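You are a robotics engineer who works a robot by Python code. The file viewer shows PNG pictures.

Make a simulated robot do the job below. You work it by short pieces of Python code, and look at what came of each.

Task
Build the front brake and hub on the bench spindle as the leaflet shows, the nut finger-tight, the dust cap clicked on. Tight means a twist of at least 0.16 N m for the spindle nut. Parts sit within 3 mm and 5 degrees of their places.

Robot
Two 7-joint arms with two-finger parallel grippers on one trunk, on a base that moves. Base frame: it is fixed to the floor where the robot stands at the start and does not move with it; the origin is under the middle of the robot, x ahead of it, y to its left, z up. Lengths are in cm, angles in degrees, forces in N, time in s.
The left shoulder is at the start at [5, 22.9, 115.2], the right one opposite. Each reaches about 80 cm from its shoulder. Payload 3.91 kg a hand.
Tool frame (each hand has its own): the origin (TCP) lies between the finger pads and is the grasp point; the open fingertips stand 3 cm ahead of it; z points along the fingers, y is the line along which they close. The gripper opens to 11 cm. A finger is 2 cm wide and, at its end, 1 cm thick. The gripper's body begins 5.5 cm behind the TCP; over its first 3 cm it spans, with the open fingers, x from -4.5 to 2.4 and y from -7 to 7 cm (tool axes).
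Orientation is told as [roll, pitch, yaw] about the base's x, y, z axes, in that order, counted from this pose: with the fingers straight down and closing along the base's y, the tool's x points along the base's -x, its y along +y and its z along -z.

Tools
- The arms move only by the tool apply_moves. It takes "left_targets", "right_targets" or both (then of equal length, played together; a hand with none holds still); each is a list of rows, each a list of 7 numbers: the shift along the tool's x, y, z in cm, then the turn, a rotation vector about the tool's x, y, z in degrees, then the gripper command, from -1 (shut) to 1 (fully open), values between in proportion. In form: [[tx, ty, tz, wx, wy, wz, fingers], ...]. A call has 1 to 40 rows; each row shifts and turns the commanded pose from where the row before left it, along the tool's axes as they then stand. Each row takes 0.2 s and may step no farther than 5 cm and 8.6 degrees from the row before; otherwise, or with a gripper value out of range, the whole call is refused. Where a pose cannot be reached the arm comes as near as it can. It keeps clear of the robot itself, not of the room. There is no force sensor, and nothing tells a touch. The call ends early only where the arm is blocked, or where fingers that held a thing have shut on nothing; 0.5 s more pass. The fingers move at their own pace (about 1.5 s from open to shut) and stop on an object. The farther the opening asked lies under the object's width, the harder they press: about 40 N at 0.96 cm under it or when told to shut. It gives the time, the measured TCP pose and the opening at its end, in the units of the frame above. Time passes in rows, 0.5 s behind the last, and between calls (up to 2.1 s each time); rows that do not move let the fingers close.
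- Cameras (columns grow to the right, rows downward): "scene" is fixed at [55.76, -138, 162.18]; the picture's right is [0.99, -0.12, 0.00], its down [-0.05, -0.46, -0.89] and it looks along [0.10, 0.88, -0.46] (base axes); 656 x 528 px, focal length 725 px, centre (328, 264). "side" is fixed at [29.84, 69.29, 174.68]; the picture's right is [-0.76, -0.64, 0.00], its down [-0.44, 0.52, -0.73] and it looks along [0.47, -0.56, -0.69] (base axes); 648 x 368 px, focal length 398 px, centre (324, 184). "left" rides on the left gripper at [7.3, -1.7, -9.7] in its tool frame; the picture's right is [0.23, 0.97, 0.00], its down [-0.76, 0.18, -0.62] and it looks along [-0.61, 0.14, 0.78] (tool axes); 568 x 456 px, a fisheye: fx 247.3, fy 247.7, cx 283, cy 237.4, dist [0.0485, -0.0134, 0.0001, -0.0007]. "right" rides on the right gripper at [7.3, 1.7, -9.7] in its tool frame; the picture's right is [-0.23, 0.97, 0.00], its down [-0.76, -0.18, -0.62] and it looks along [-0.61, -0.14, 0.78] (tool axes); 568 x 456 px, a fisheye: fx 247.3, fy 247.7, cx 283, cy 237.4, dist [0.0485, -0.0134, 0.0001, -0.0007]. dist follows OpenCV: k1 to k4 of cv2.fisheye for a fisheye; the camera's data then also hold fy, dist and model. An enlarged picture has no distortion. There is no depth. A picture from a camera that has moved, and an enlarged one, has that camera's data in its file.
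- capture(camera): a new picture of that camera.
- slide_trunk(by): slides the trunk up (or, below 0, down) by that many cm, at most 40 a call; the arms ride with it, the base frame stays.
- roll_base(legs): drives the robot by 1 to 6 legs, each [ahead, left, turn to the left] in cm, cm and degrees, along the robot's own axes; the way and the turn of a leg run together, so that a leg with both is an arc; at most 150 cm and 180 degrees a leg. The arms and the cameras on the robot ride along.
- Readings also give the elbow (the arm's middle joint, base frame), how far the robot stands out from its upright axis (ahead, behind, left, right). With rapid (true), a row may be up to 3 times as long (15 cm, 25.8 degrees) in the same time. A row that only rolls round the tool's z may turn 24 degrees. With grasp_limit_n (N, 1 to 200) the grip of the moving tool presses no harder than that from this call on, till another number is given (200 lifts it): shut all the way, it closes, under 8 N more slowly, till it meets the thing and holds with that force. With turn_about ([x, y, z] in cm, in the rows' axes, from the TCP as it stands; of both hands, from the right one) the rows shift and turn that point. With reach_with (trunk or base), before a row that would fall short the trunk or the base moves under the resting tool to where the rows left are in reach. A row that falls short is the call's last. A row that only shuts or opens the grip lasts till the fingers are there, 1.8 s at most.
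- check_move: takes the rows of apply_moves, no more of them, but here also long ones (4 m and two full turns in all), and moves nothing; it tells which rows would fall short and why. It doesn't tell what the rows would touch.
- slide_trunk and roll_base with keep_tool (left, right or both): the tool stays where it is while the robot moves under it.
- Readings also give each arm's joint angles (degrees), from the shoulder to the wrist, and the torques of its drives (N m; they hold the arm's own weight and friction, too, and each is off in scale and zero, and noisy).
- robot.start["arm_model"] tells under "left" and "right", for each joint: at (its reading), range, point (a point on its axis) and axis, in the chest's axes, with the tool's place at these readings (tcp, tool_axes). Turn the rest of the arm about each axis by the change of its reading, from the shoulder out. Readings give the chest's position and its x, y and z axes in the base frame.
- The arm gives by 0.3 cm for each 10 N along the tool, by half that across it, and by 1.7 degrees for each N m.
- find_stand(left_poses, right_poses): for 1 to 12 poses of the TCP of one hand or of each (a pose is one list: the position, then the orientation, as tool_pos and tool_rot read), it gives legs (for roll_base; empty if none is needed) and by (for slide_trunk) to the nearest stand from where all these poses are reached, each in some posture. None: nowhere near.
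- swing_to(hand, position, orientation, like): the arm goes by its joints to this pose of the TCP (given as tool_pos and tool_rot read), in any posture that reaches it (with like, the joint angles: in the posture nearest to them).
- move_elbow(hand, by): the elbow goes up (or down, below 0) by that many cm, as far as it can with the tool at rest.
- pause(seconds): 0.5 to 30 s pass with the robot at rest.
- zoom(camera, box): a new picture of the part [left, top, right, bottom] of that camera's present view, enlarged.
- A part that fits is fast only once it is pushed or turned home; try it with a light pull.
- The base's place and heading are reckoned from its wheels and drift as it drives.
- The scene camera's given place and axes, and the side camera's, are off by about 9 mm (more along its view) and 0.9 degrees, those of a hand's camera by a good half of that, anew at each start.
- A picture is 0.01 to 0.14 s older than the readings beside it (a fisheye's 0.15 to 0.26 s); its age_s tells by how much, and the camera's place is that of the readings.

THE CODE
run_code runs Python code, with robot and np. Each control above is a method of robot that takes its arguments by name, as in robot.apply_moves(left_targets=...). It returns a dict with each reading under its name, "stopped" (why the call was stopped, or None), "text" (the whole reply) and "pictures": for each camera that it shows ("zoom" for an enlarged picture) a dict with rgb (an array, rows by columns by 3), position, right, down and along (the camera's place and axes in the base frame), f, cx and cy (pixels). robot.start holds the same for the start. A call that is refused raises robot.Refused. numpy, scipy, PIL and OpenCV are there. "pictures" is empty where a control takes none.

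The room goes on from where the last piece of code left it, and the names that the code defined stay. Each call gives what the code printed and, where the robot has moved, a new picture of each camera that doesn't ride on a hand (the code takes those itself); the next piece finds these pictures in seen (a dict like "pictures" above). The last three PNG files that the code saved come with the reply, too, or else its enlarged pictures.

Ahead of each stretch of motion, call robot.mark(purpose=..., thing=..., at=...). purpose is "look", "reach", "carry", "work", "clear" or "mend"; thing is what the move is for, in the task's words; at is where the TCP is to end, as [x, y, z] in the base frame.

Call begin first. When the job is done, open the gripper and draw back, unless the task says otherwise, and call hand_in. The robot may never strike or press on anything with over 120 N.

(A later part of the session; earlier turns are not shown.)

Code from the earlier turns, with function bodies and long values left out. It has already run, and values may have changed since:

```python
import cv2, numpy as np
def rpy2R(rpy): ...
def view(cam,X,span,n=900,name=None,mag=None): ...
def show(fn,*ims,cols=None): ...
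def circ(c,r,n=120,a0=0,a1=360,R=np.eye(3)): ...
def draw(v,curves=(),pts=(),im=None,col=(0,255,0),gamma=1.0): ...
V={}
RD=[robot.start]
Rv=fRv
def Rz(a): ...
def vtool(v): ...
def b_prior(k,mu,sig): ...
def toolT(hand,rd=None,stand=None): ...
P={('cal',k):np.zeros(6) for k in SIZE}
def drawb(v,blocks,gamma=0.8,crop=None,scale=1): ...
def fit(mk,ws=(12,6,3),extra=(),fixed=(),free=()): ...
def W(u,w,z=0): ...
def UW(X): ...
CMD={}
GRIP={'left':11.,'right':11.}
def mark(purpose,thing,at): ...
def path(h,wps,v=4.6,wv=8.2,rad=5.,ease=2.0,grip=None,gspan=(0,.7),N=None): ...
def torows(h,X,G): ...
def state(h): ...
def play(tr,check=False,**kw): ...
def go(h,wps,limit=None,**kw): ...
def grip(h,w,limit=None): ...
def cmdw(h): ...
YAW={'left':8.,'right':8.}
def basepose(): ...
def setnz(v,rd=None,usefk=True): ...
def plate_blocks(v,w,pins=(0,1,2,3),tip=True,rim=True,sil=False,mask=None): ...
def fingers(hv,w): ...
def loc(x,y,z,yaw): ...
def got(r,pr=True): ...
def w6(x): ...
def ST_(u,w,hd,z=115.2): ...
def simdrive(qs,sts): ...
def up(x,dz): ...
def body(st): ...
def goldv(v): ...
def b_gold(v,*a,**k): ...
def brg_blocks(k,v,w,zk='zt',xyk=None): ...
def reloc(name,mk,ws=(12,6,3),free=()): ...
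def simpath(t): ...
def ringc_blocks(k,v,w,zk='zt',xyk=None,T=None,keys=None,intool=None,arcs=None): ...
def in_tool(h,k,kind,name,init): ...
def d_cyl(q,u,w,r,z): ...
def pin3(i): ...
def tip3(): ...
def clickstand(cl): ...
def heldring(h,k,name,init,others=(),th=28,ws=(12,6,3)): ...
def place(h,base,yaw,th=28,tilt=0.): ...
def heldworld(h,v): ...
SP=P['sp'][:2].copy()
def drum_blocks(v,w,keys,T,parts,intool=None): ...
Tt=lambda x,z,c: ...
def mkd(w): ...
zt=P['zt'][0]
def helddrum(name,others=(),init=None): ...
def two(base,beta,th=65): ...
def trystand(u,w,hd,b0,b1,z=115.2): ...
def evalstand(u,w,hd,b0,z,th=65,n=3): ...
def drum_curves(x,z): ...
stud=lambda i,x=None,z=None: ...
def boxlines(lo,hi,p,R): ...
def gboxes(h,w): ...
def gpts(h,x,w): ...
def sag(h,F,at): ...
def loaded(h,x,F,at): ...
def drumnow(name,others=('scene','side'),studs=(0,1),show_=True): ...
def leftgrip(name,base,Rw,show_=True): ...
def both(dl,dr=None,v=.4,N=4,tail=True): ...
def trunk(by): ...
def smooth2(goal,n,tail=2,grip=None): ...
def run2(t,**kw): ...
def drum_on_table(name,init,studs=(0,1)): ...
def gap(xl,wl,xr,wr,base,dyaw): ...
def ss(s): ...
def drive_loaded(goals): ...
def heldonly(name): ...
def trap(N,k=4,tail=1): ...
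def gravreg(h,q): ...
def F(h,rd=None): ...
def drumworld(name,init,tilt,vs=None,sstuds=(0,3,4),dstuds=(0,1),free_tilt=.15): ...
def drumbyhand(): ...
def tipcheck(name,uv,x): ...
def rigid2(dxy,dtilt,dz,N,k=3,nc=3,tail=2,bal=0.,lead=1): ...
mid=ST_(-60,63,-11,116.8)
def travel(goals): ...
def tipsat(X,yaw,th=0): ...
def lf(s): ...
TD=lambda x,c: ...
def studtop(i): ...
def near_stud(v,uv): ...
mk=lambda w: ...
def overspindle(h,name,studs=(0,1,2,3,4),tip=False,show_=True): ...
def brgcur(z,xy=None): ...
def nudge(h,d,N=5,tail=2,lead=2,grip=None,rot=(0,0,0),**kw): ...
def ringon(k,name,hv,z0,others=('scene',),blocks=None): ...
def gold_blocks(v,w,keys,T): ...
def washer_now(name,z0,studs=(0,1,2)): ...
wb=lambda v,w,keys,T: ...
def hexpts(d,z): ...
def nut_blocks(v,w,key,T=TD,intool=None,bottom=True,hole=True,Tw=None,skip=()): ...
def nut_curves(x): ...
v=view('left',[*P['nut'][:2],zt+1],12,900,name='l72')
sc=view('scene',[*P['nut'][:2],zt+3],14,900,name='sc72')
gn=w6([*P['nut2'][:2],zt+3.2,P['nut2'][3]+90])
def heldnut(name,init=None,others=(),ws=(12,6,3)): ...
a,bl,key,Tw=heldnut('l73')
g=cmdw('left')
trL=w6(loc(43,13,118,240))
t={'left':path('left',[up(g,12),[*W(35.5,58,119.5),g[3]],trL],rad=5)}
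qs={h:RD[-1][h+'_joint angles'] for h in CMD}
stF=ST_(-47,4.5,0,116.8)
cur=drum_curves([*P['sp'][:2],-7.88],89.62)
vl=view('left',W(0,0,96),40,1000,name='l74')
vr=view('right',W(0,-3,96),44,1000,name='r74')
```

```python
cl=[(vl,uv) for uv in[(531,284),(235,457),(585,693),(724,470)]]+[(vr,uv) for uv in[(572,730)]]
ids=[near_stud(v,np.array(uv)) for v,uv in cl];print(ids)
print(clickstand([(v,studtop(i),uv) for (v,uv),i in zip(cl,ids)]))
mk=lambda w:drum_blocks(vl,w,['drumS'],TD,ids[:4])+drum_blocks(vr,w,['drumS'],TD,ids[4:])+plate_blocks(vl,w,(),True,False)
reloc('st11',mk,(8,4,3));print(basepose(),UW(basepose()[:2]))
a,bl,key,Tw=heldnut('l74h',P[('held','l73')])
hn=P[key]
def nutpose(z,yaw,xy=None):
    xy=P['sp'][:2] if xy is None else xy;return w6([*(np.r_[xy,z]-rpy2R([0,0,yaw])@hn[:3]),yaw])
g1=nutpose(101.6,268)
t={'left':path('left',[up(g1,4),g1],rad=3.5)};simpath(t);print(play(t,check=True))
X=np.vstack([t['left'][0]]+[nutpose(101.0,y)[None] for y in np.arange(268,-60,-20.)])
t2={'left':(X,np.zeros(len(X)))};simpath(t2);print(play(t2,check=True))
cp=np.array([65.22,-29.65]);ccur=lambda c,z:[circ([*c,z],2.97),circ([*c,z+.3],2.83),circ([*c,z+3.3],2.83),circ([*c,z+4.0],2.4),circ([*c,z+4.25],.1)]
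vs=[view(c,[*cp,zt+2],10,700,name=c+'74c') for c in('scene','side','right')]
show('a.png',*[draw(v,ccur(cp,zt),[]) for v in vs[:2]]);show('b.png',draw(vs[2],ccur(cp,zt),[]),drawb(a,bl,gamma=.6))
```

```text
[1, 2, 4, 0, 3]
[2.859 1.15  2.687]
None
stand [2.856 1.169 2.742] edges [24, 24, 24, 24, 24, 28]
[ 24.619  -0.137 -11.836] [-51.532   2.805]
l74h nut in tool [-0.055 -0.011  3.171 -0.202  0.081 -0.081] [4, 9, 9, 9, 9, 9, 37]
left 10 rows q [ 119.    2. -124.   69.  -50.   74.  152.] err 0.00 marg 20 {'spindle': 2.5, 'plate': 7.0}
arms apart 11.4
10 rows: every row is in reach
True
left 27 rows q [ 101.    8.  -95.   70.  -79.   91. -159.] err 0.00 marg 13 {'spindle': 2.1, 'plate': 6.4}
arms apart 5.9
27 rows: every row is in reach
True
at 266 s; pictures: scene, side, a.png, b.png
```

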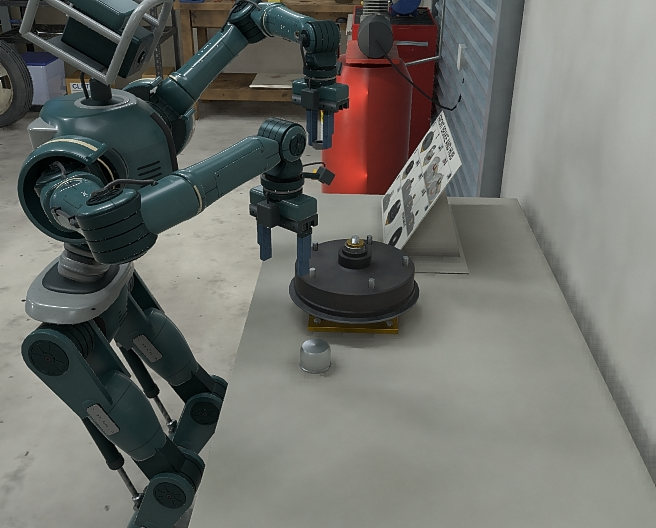

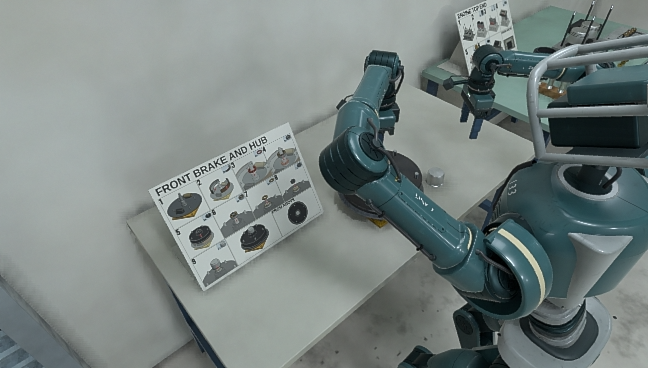

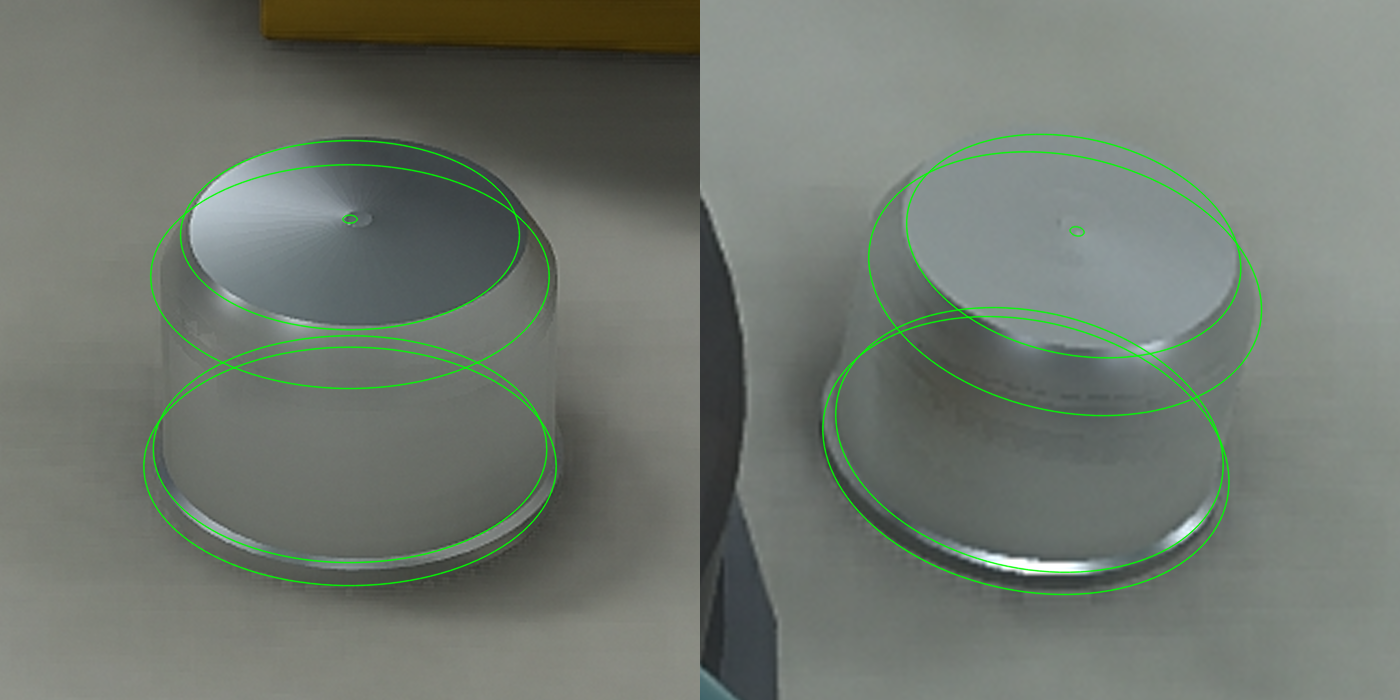

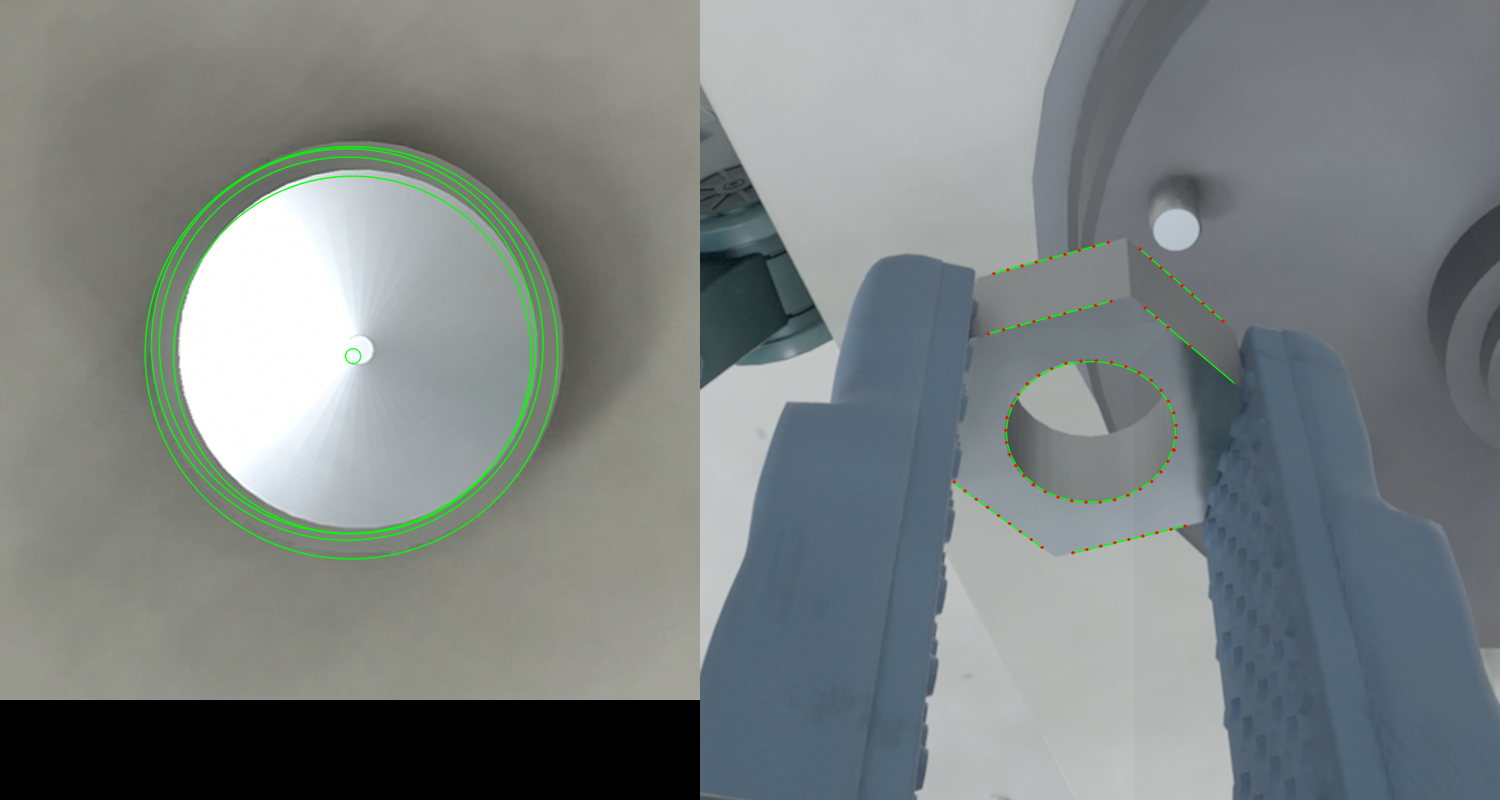

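```python
g1=nutpose(101.55,272)
t={'left':path('left',[up(g1,4),g1],rad=3.5)};t={h:(np.vstack([a,a[-1:]]),np.r_[b,b[-1]]) for h,(a,b) in t.items()}
assert play(t,check=True);r=play(t)
def vis_studs(h):
    p,R=toolT(h);return [i for i in range(5) if (R.T@(studtop(i)-p))[0]>-4.5]
NUT=[]
def nut_now(name,others=('scene',),held=True):
    l,bl=overspindle('left',name,vis_studs('left'))
    a,bl,key,Tw=heldnut(name+'h',hn)
    c=Tw(P[key],np.array([[0,0,0],[0,0,1],[1,0,0.]]));yaw=cmdw('left')[3]-90;d=c[2]-c[0];yaw+=(np.degrees(np.arctan2(d[1],d[0]))-yaw+30)%60-30
    x=np.r_[c[0],yaw,(c[1]-c[0])[:2]*57.3];NUT.append(x)
    print(name,'NUT off',(x[:2]-P['sp'][:2]).round(3),'z',x[2].round(3),'yaw',x[3].round(1),'tilt',x[4:].round(1),'F',F('left'),'t7',RD[-1]['left_joint torques'][6],RD[-1]["left joints allow a turn about the tool's z of"])
    vs=[view(cn,np.r_[P['sp'][:2],100.8],8,800,name=name+cn) for cn in others]
    show('a.png',draw(a,nut_curves(x)+[circ(tip3(),.6)],[],gamma=.7),*[draw(v,nut_curves(x),[]) for v in vs]);return x
x=nut_now('l75')
```

```text
12 rows: every row is in reach
left at [ 75.13 -10.8  104.86] [  0.2   0.2 -88. ] off cmd [ 0.01 -0.03  0.14] [ 0.21 -0.19  0.04] w 2.62 q [119.0, 1.9, -124.2, 69.7, -50.0, 73.9, 156.6] tq [16.96, 1.58, 4.0, -2.79, -0.01, 0.12, 0.0] chest z 116.63
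l75 shift [ 0.13  0.14  0.14 -0.2   0.02 -0.11] edges [21, 23, 24]
l75h nut in tool [-0.056 -0.012  3.172 -0.197  0.086  0.087] [8, 9, 9, 9, 9, 9, 37]
l75 NUT off [0.12  0.193] z 101.645 yaw 181.7 tilt [-0.1  0.1] F [-0.5 -0.4 -1.5] t7 0.0 [330.0, -30.0]
at 268 s; pictures: scene, side, a.png
```

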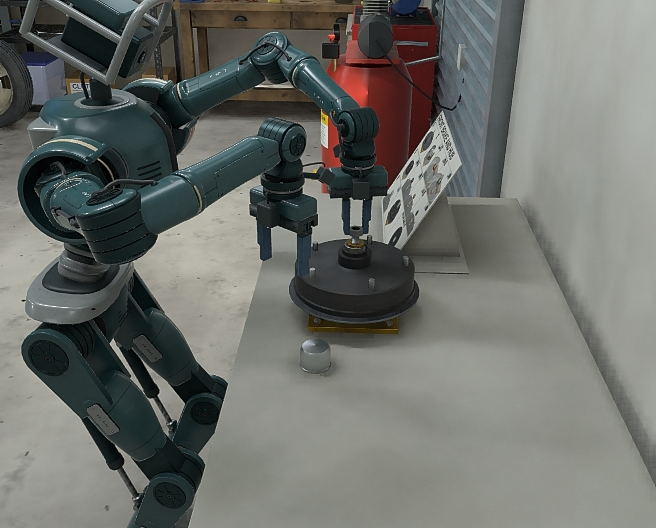

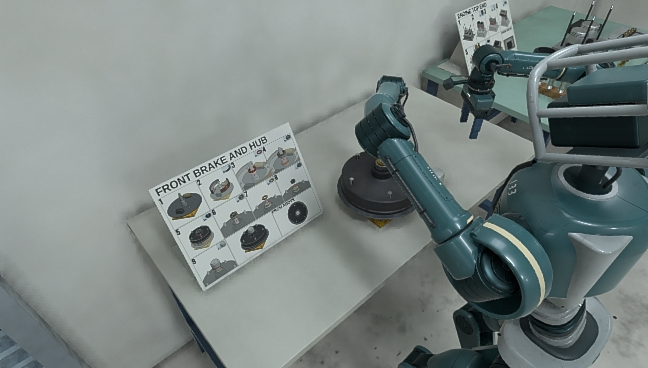

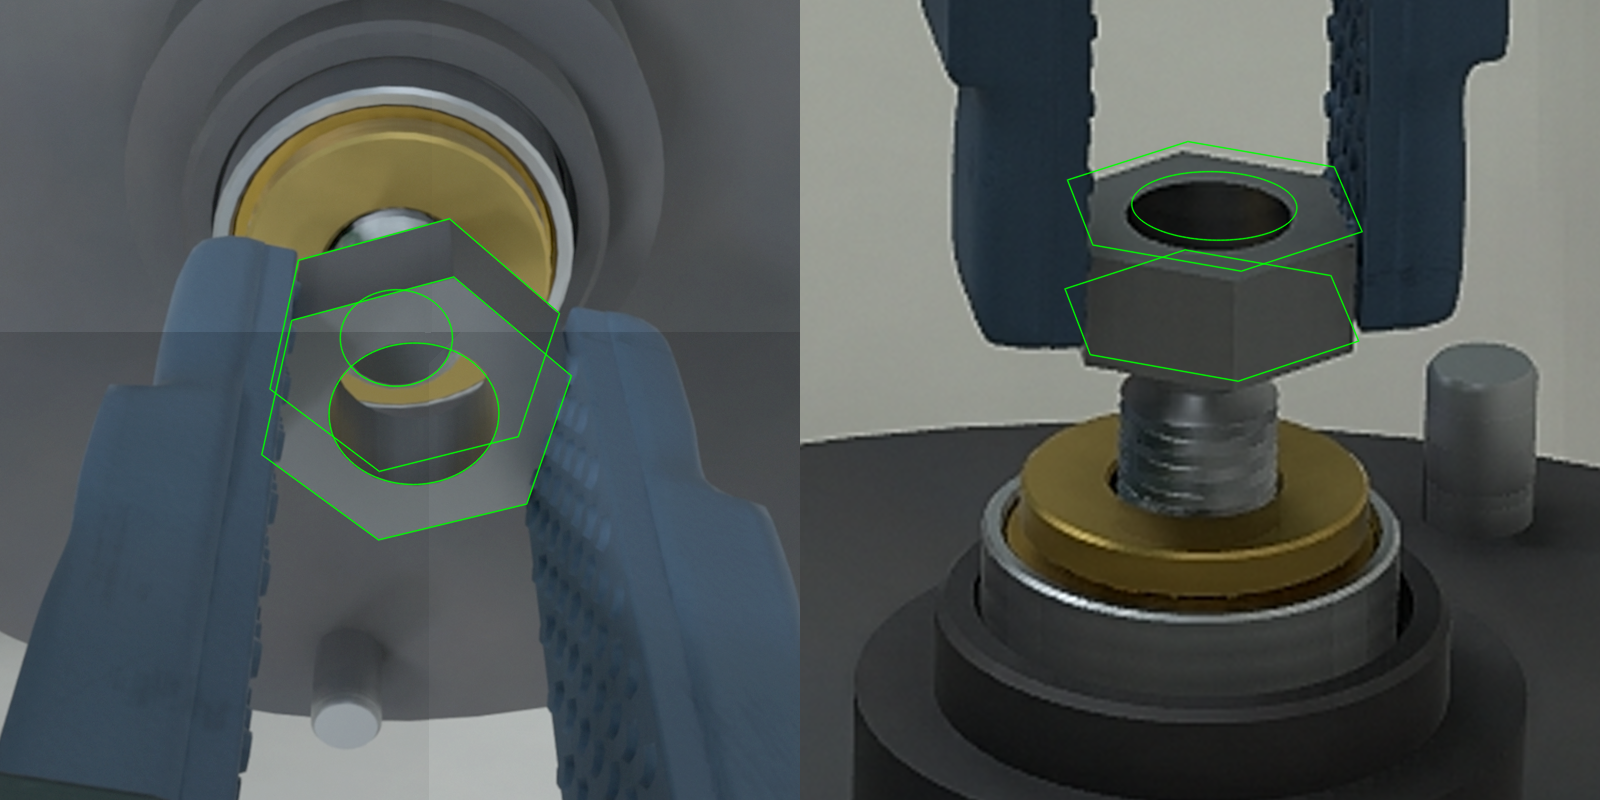

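```python
P['washerS']=P[('on','w70')].copy()
def nut_joint(name,x,others=('scene',),show_=True):
    key=('nw',name);P[key]=x.copy();a=V[name+'h'];vs=[V[name+c] for c in others]
    def near_skip(v):
        p,R=toolT('left');return [i for i in range(6) if abs((Rz(x[3]+60+60*i)@[1,0,0])@R[:,1])>.9]
    mk=lambda w:nut_blocks(a,w,key,skip=near_skip(a))+sum([nut_blocks(v,w,key,skip=near_skip(v)) for v in vs],[])
    bl,sd=fit(mk,ws=(14,7,3),fixed=[q for q in P if q!=key],extra=[b_prior(key,x,[.3,.3,.3,1,.3,.3])]);y=P[key]
    print(name,'JOINT off',(y[:2]-P['sp'][:2]).round(3),'z',y[2].round(3),'yaw',y[3].round(1),'tilt',y[4:].round(1))
    if show_: show('a.png',*[drawb(v,bl,gamma=.7) for v in [a]+vs])
    return y
y=nut_joint('l75',x)
xw,_,blw=ringon('washer','w75',[V['l75h'],V['l75scene']],99.42,(),wb);print(P['washerS'][:2]-P['sp'][:2],P['washerS'][2])
```

```text
l75 JOINT off [0.129 0.144] z 101.563 yaw 181.7 tilt [-0.3  0.2]
w75 off [-0.004  0.082] base z 99.424 tilt [ 0.2 -0.8] [43, 19, 43, 33]
[-0.04   0.044] 99.42560670260299
at 268 s; pictures: a.png
```

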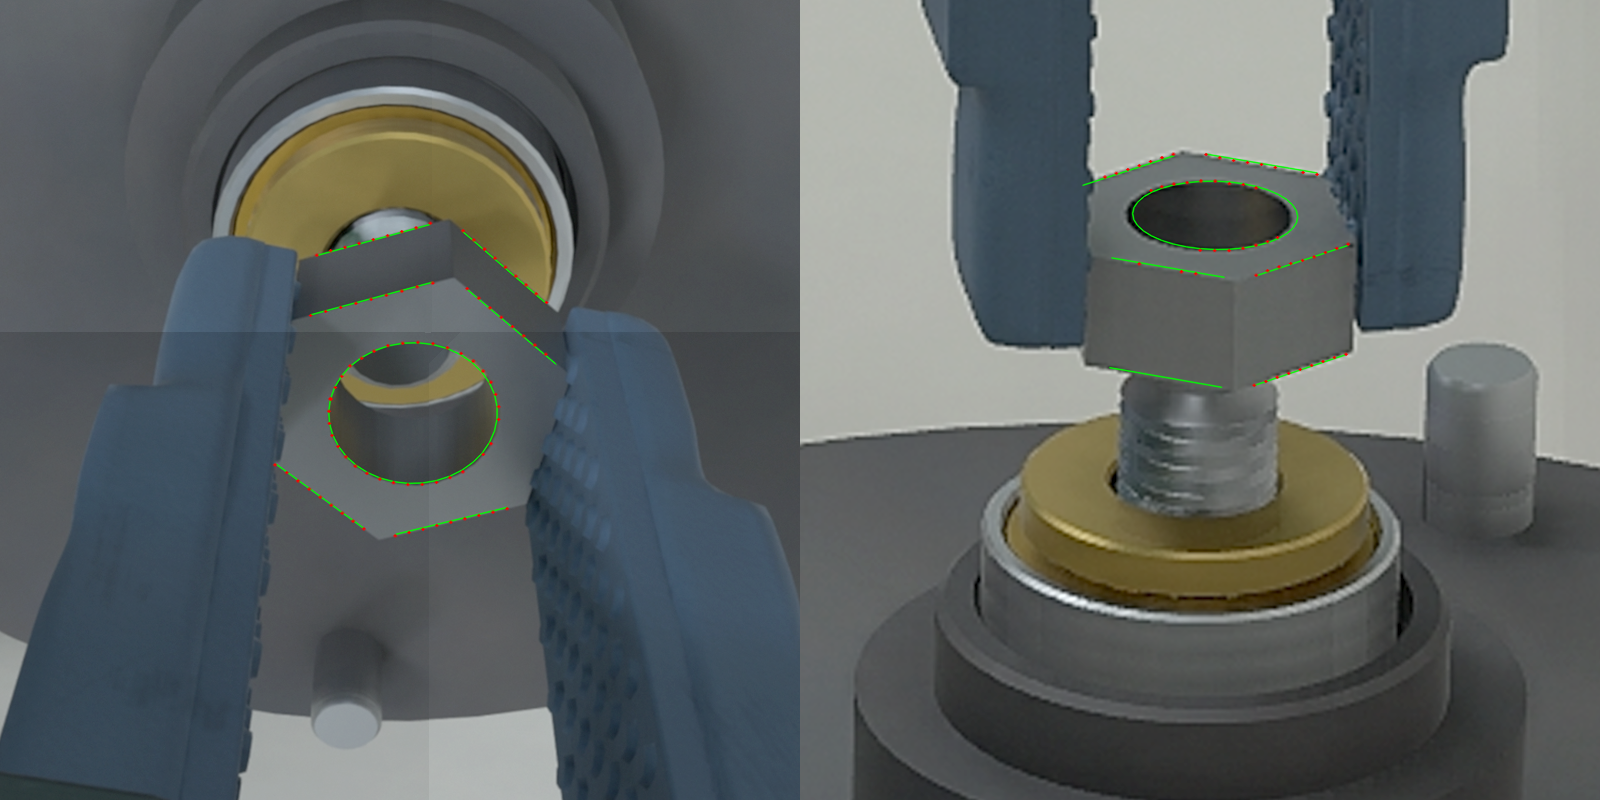

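```python
r=nudge('left',[-.085,-.095,-.52],N=3,lead=1.5,tail=3)
x=nut_now('l76');y=nut_joint('l76',x)
xw,_,blw=ringon('washer','w76',[V['l76h'],V['l76scene']],99.42,(),wb)
```

```text
left at [ 75.22 -10.84 104.08] [  0.2   0.2 -88. ] off cmd [ 0.18  0.03 -0.12] [ 0.21 -0.19  0.04] w 2.62 q [118.5, 1.6, -124.4, 69.7, -50.2, 73.4, 156.7] tq [16.63, 0.69, 4.21, -2.96, 0.02, 0.19, -0.01] chest z 116.63
F [ 0. -0. -1.] 269.6
l76 shift [ 0.04  0.15  0.1  -0.2   0.03 -0.02] edges [20, 22, 24]
l76h nut in tool [-0.046 -0.017  3.162 -0.28   0.145 -0.084] [8, 9, 9, 8, 9, 9, 35]
l76 NUT off [0.033 0.079] z 101.034 yaw 181.6 tilt [ 0.  -0.1] F [ 0. -0. -1.] t7 -0.01 [330.0, -30.0]
l76 JOINT off [0.04  0.047] z 100.982 yaw 181.6 tilt [-0.2 -0.1]
w76 off [-0.008  0.087] base z 99.423 tilt [ 0.5 -0.8] [32, 11, 38, 35]
at 270 s; pictures: scene, side, a.png
```

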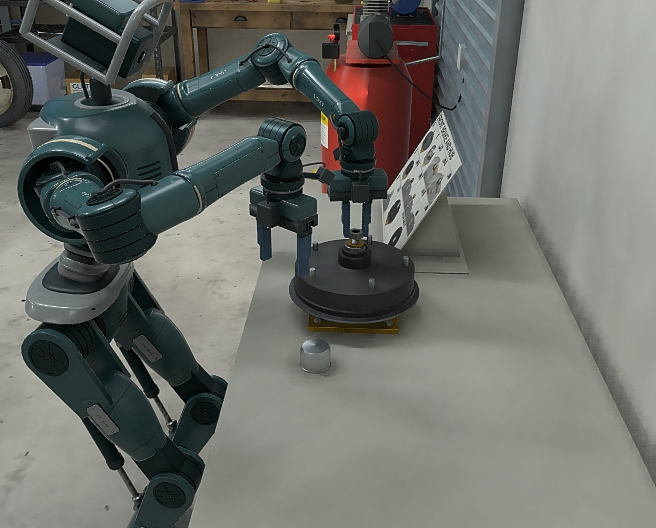

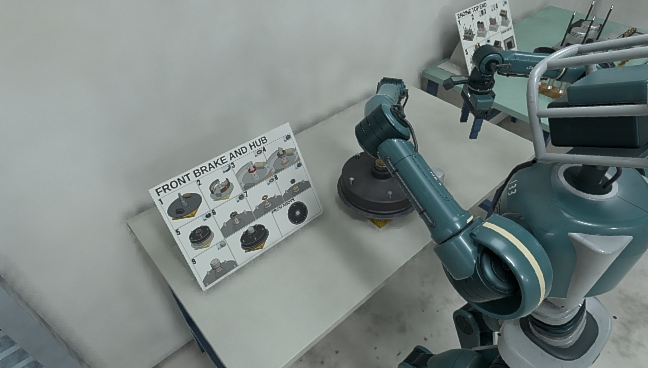

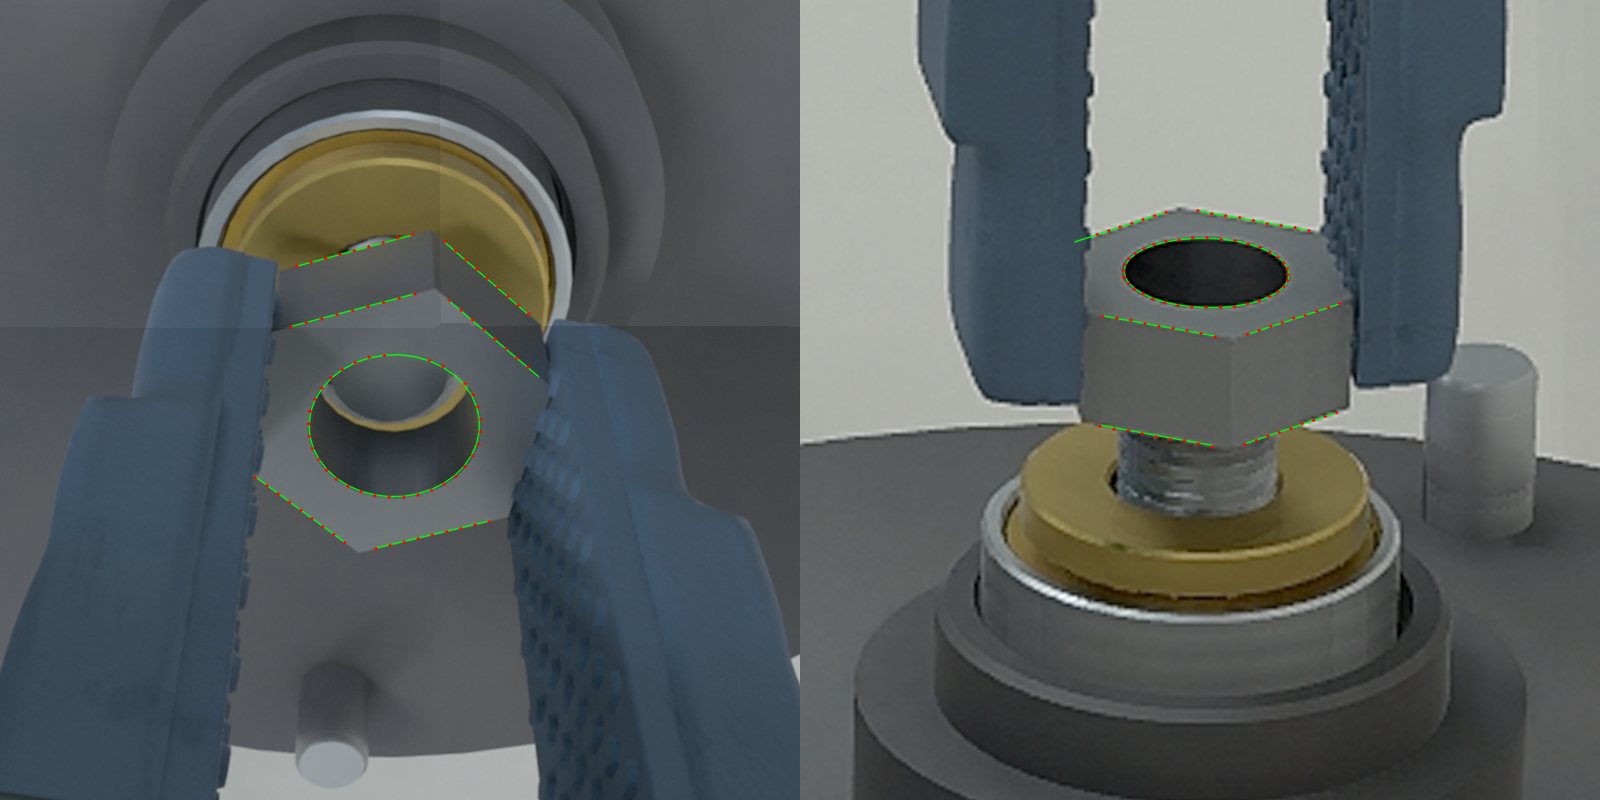

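```python
r=nudge('left',[-.025,-.02,-.45],N=3,lead=1,tail=1)
x=nut_now('l77');y=nut_joint('l77',x)
```

```text
left at [ 74.99 -10.84 103.83] [  0.2   0.2 -88. ] off cmd [-0.02  0.05  0.08] [ 0.21 -0.19  0.04] w 2.63 q [118.4, 1.7, -124.5, 70.2, -50.5, 72.7, 157.1] tq [17.31, 1.15, 4.29, -2.13, 0.26, 0.47, 0.04] chest z 116.7
F [ 1.8 -1.5 -2.7] 270.6
l77 shift [ 0.06  0.18  0.12 -0.06  0.14 -0.06] edges [18, 23, 24]
l77h nut in tool [-0.048 -0.011  3.164 -0.21   0.102 -0.103] [8, 9, 9, 9, 9, 9, 35]
l77 NUT off [-0.036  0.049] z 100.717 yaw 181.7 tilt [-0.  -0.2] F [ 1.8 -1.5 -2.7] t7 0.04 [330.0, -30.0]
l77 JOINT off [-0.011 -0.025] z 100.583 yaw 181.7 tilt [-0.1 -0. ]
at 271 s; pictures: scene, side, a.png
```

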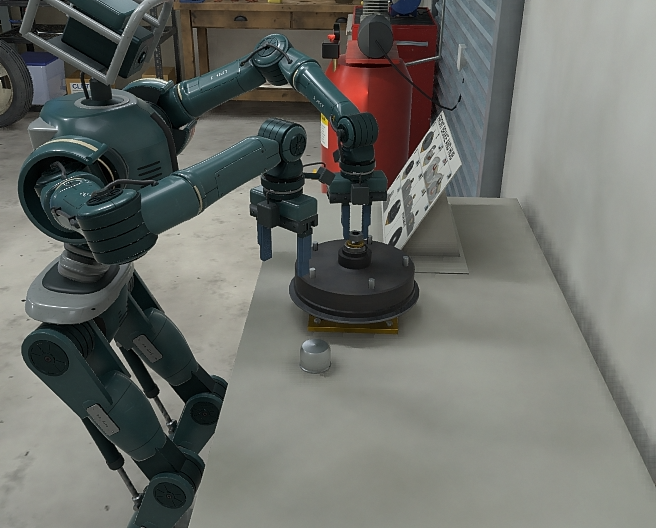

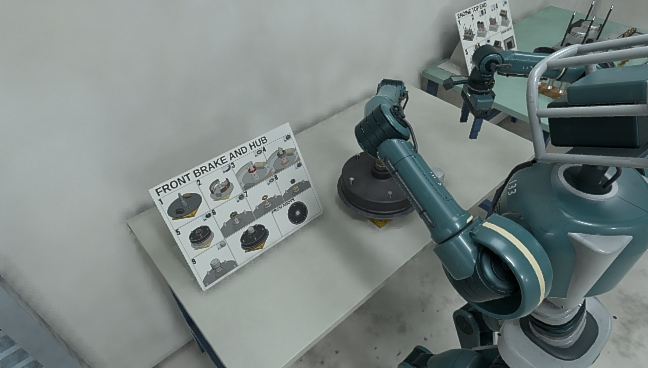

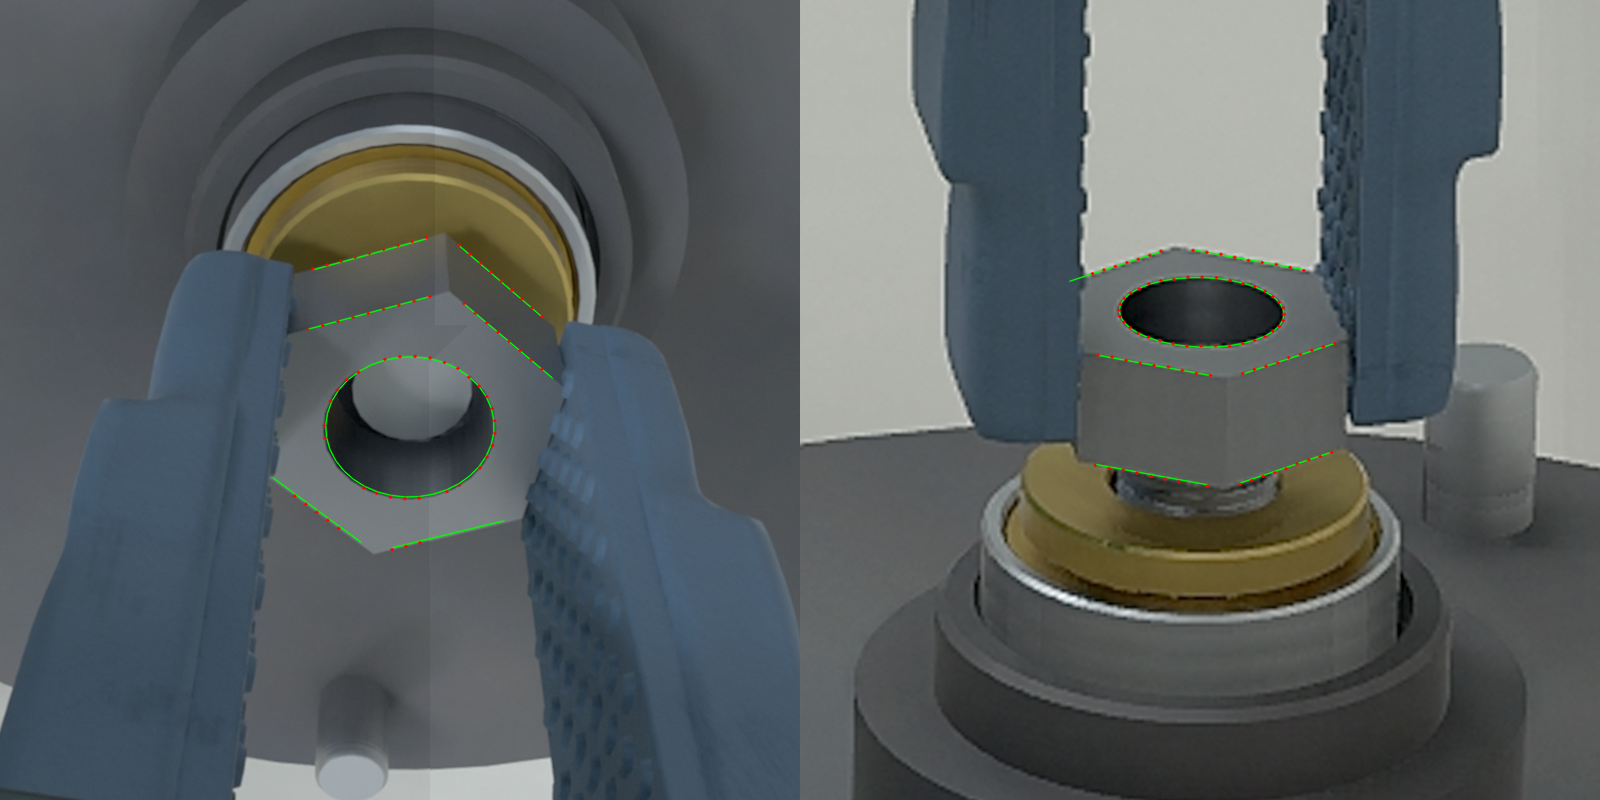

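```python
r=nudge('left',[.01,0,-.42],N=3,lead=1,tail=1)
x=nut_now('l78');y=nut_joint('l78',x)
```

```text
left at [ 74.99 -10.84 103.82] [  0.3   0.1 -88. ] off cmd [-0.03  0.05  0.49] [ 0.11 -0.3   0.04] w 2.64 q [118.2, 1.6, -124.5, 70.0, -50.5, 72.7, 157.0] tq [12.79, -0.3, 2.9, -0.3, 0.37, 0.33, 0.02] chest z 116.83
F [ 2.2 -0.3  6.8] 271.5
l78 shift [ 0.09  0.22  0.05 -0.16  0.07 -0.03] edges [18, 23, 24]
l78h nut in tool [-0.051 -0.014  3.178 -0.27   0.353 -0.055] [8, 9, 9, 9, 9, 9, 36]
l78 NUT off [0.001 0.044] z 100.62 yaw 181.6 tilt [0.2 0. ] F [ 2.2 -0.3  6.8] t7 0.02 [330.0, -30.0]
l78 JOINT off [0.007 0.012] z 100.565 yaw 181.8 tilt [-0.1  0.1]
at 272 s; pictures: scene, side, a.png
```

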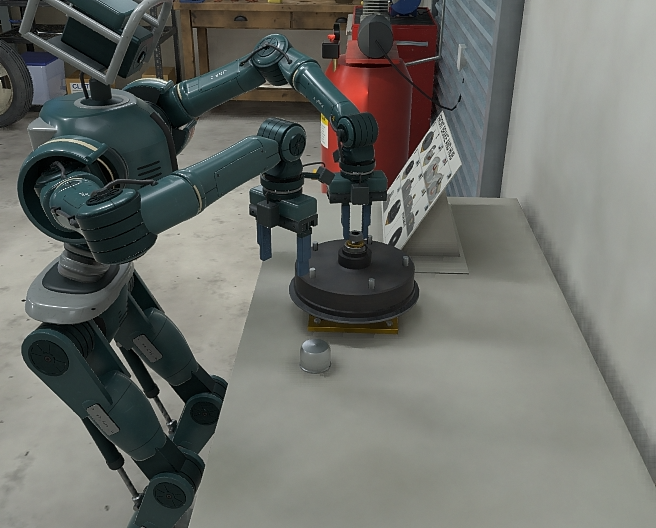

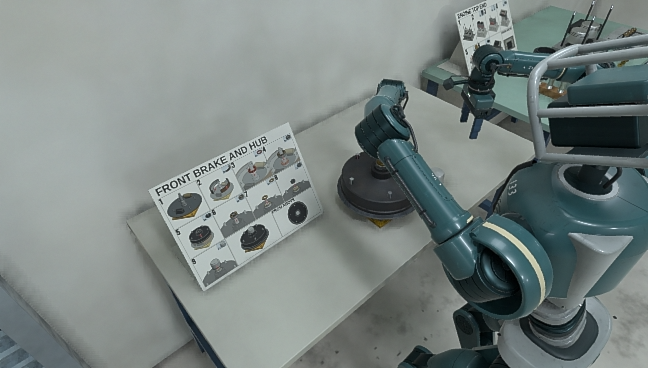

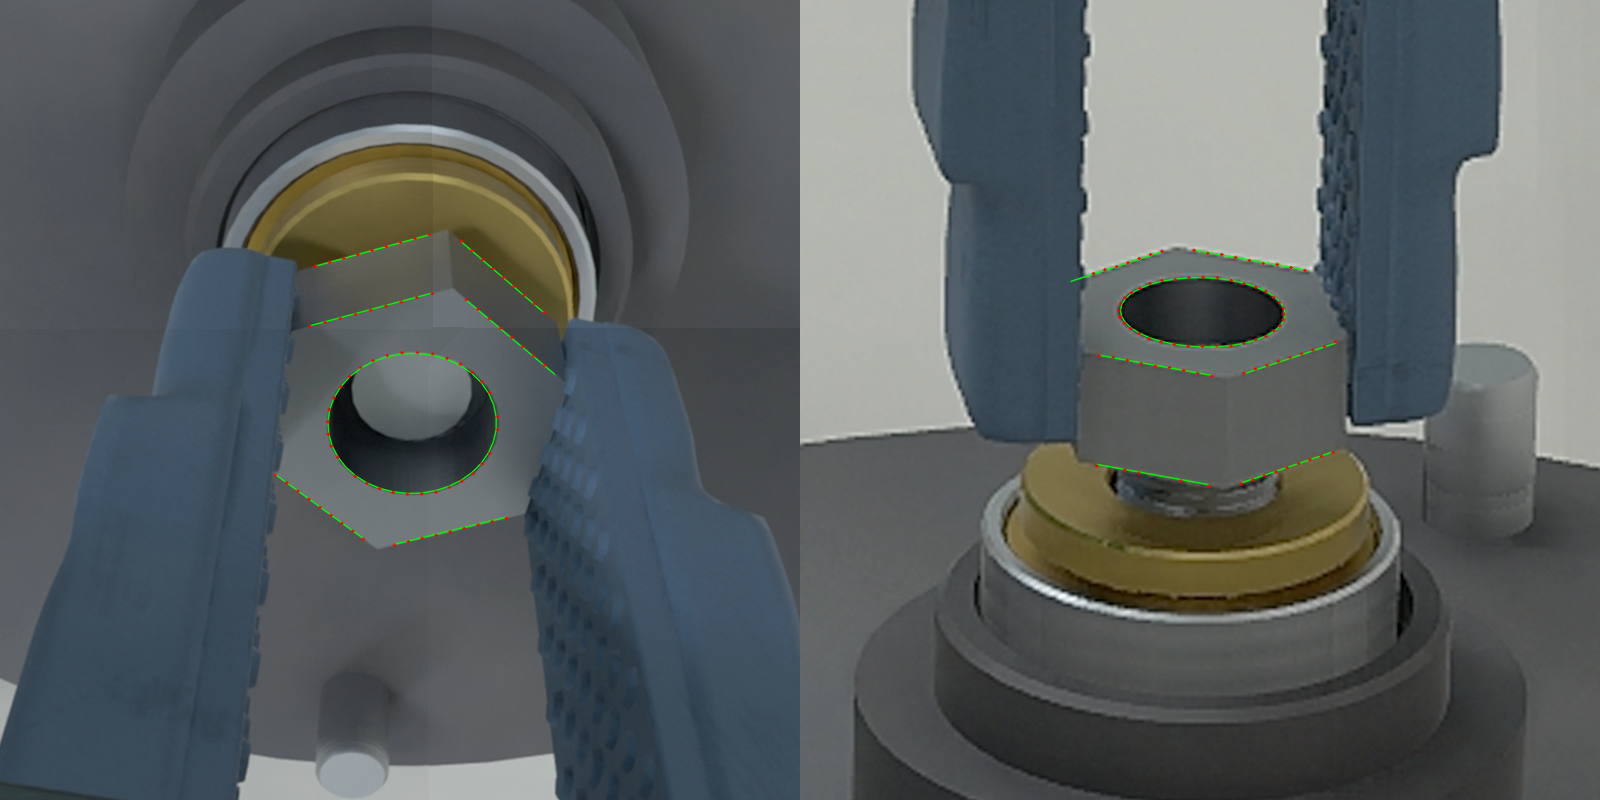

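```python
def gcmd(w): return float(np.clip(w/11*2-1,-1,1))
def roll(h,steps,widths=None,dz=None,check=True,**kw):
    # steps: degrees about the tool's z (positive = clockwise from above); dz: list of shifts along the tool's z
    widths=[GRIP[h]]*len(steps) if widths is None else widths;dz=[0]*len(steps) if dz is None else dz
    rows=[[0.,0.,float(d),0.,0.,float(s),gcmd(w)] for s,w,d in zip(steps,widths,dz)]
    if check:
        c=robot.check_move(**{h+'_targets':rows})['text']
        if 'every row is in reach' not in c: print(c);raise RuntimeError('reach')
    r=got(robot.apply_moves(**{h+'_targets':rows},**kw));GRIP[h]=widths[-1]
    if r['stopped']: raise RuntimeError('stopped')
    p,R=CMD[h];CMD[h]=(p+R[:,2]*sum(dz),R@Rz(sum(steps)));YAW[h]-=sum(steps);state(h);return r
def ramp(total,vmax=23.9):
    n=int(np.ceil(abs(total)/vmax+1));v=np.minimum(1,np.minimum(np.arange(n)+1,n-np.arange(n))/2);return list(v/v.sum()*total)
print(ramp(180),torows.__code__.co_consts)
mark('work','spindle nut',[*SP[:2],103.1])
r=roll('left',ramp(180)+[0])
x=nut_now('l79');y=nut_joint('l79',x)
```

```text
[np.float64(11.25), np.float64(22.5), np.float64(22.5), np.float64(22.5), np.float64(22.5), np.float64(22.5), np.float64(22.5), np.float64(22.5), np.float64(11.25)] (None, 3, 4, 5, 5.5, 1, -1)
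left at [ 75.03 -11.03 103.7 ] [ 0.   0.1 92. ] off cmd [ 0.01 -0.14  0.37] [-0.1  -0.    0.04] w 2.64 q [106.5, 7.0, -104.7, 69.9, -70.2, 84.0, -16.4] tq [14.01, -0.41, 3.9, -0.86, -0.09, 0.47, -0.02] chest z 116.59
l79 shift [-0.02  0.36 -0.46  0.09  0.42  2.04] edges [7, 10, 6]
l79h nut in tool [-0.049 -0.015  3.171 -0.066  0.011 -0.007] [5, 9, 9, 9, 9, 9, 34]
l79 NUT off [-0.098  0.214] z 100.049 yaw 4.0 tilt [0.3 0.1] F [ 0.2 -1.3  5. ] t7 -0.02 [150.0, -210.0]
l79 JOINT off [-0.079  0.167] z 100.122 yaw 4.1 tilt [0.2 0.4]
at 274 s; pictures: scene, side, a.png
```

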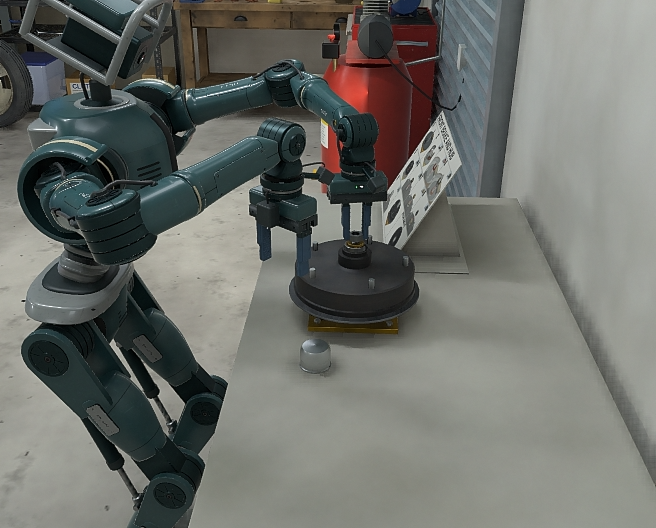

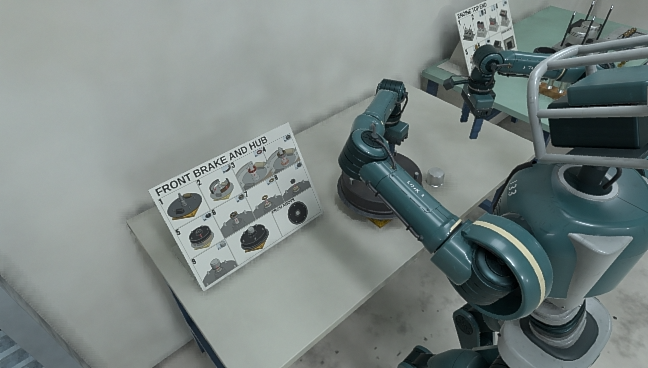

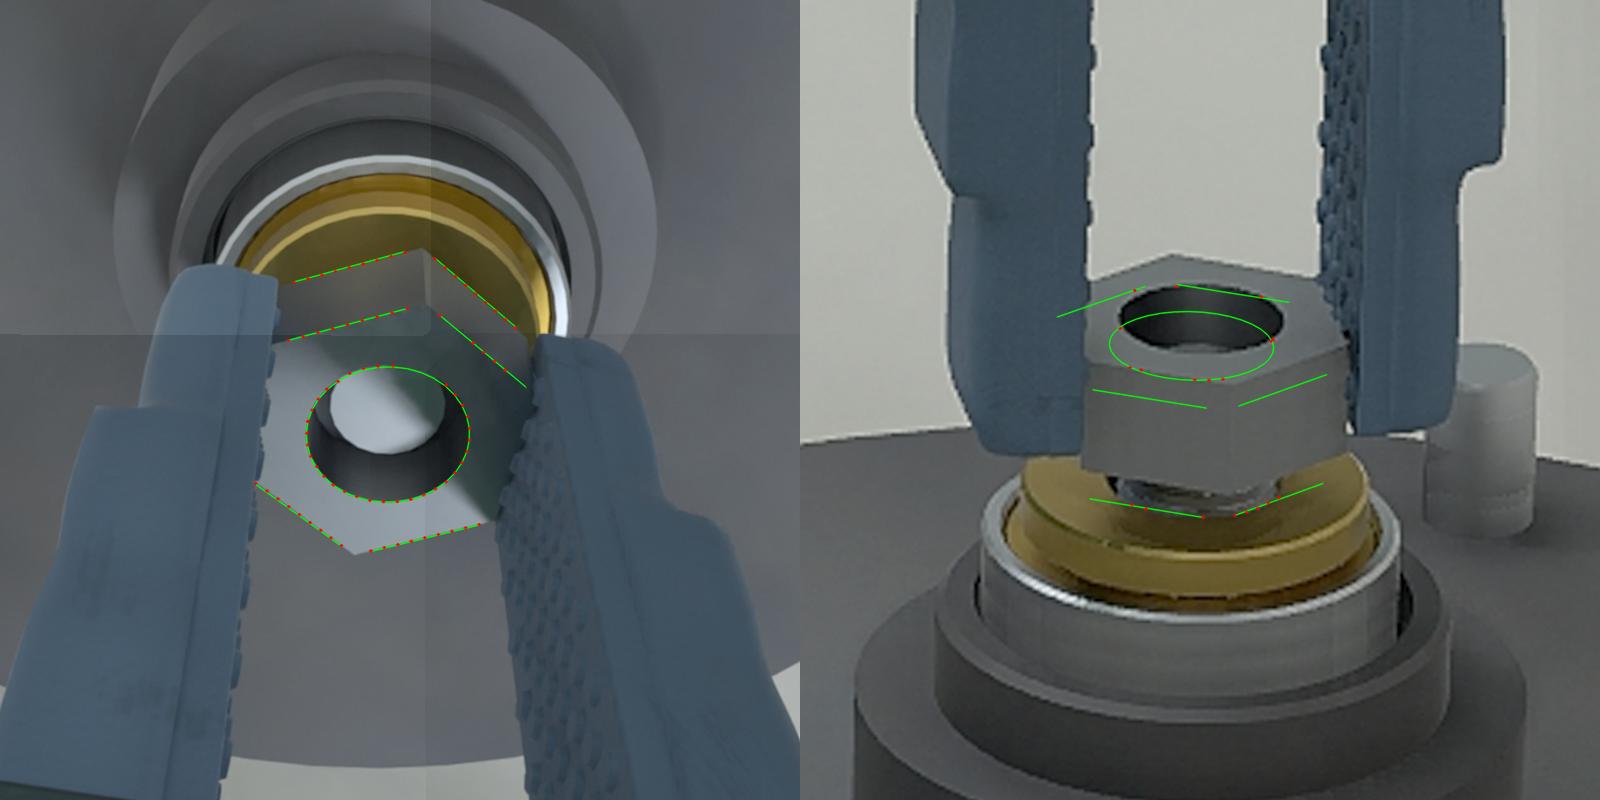

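```python
xd,vs,bl=drumworld('d79',P['drumS'][:4],[0,0],dstuds=(1,2),free_tilt=.3)
def nut_scene(name,z0,yaw,v=None,ws=(10,5,3),show_=True,free=False):
    v=v or view('scene',np.r_[P['sp'][:2],100.8],8,800,name=name);key=('ns',name);x0=np.r_[P['sp'][:2],z0,yaw,0,0];P[key]=x0.copy()
    bl,sd=fit(lambda w:nut_blocks(v,w,key),ws=ws,fixed=[q for q in P if q!=key],extra=[b_prior(key,x0,[.03,.002,.3,3,.05,.05])]);y=P[key]
    print(name,'SCENE nut off',(y[:2]-P['sp'][:2]).round(3),'z',y[2].round(3),'yaw',y[3].round(1),'n',sum(int(q[3]['ok'].sum()) for q in bl))
    if show_: show('b.png',drawb(v,bl))
    return y
nut_scene('n78',100.57,181.7,V['l78scene'],show_=False);nut_scene('n79',100.5,1.7,V['l79scene'])
show('a.png',drawb(vs[0],bl,scale=.7),draw(V['l79'],drum_curves([*P['sp'][:2],-7.88],89.62),[]))
```

```text
d79 drum-spindle [-0.012  0.016] z 89.61 yaw -7.85 tilt [ 0.03 -0.01] [23, 24, 23, 39, 36, 18, 0, 27]
n78 SCENE nut off [-0.012 -0.   ] z 100.569 yaw 182.2 n 91
n79 SCENE nut off [-0.009 -0.   ] z 100.494 yaw 3.3 n 91
at 274 s; pictures: b.png, a.png
```

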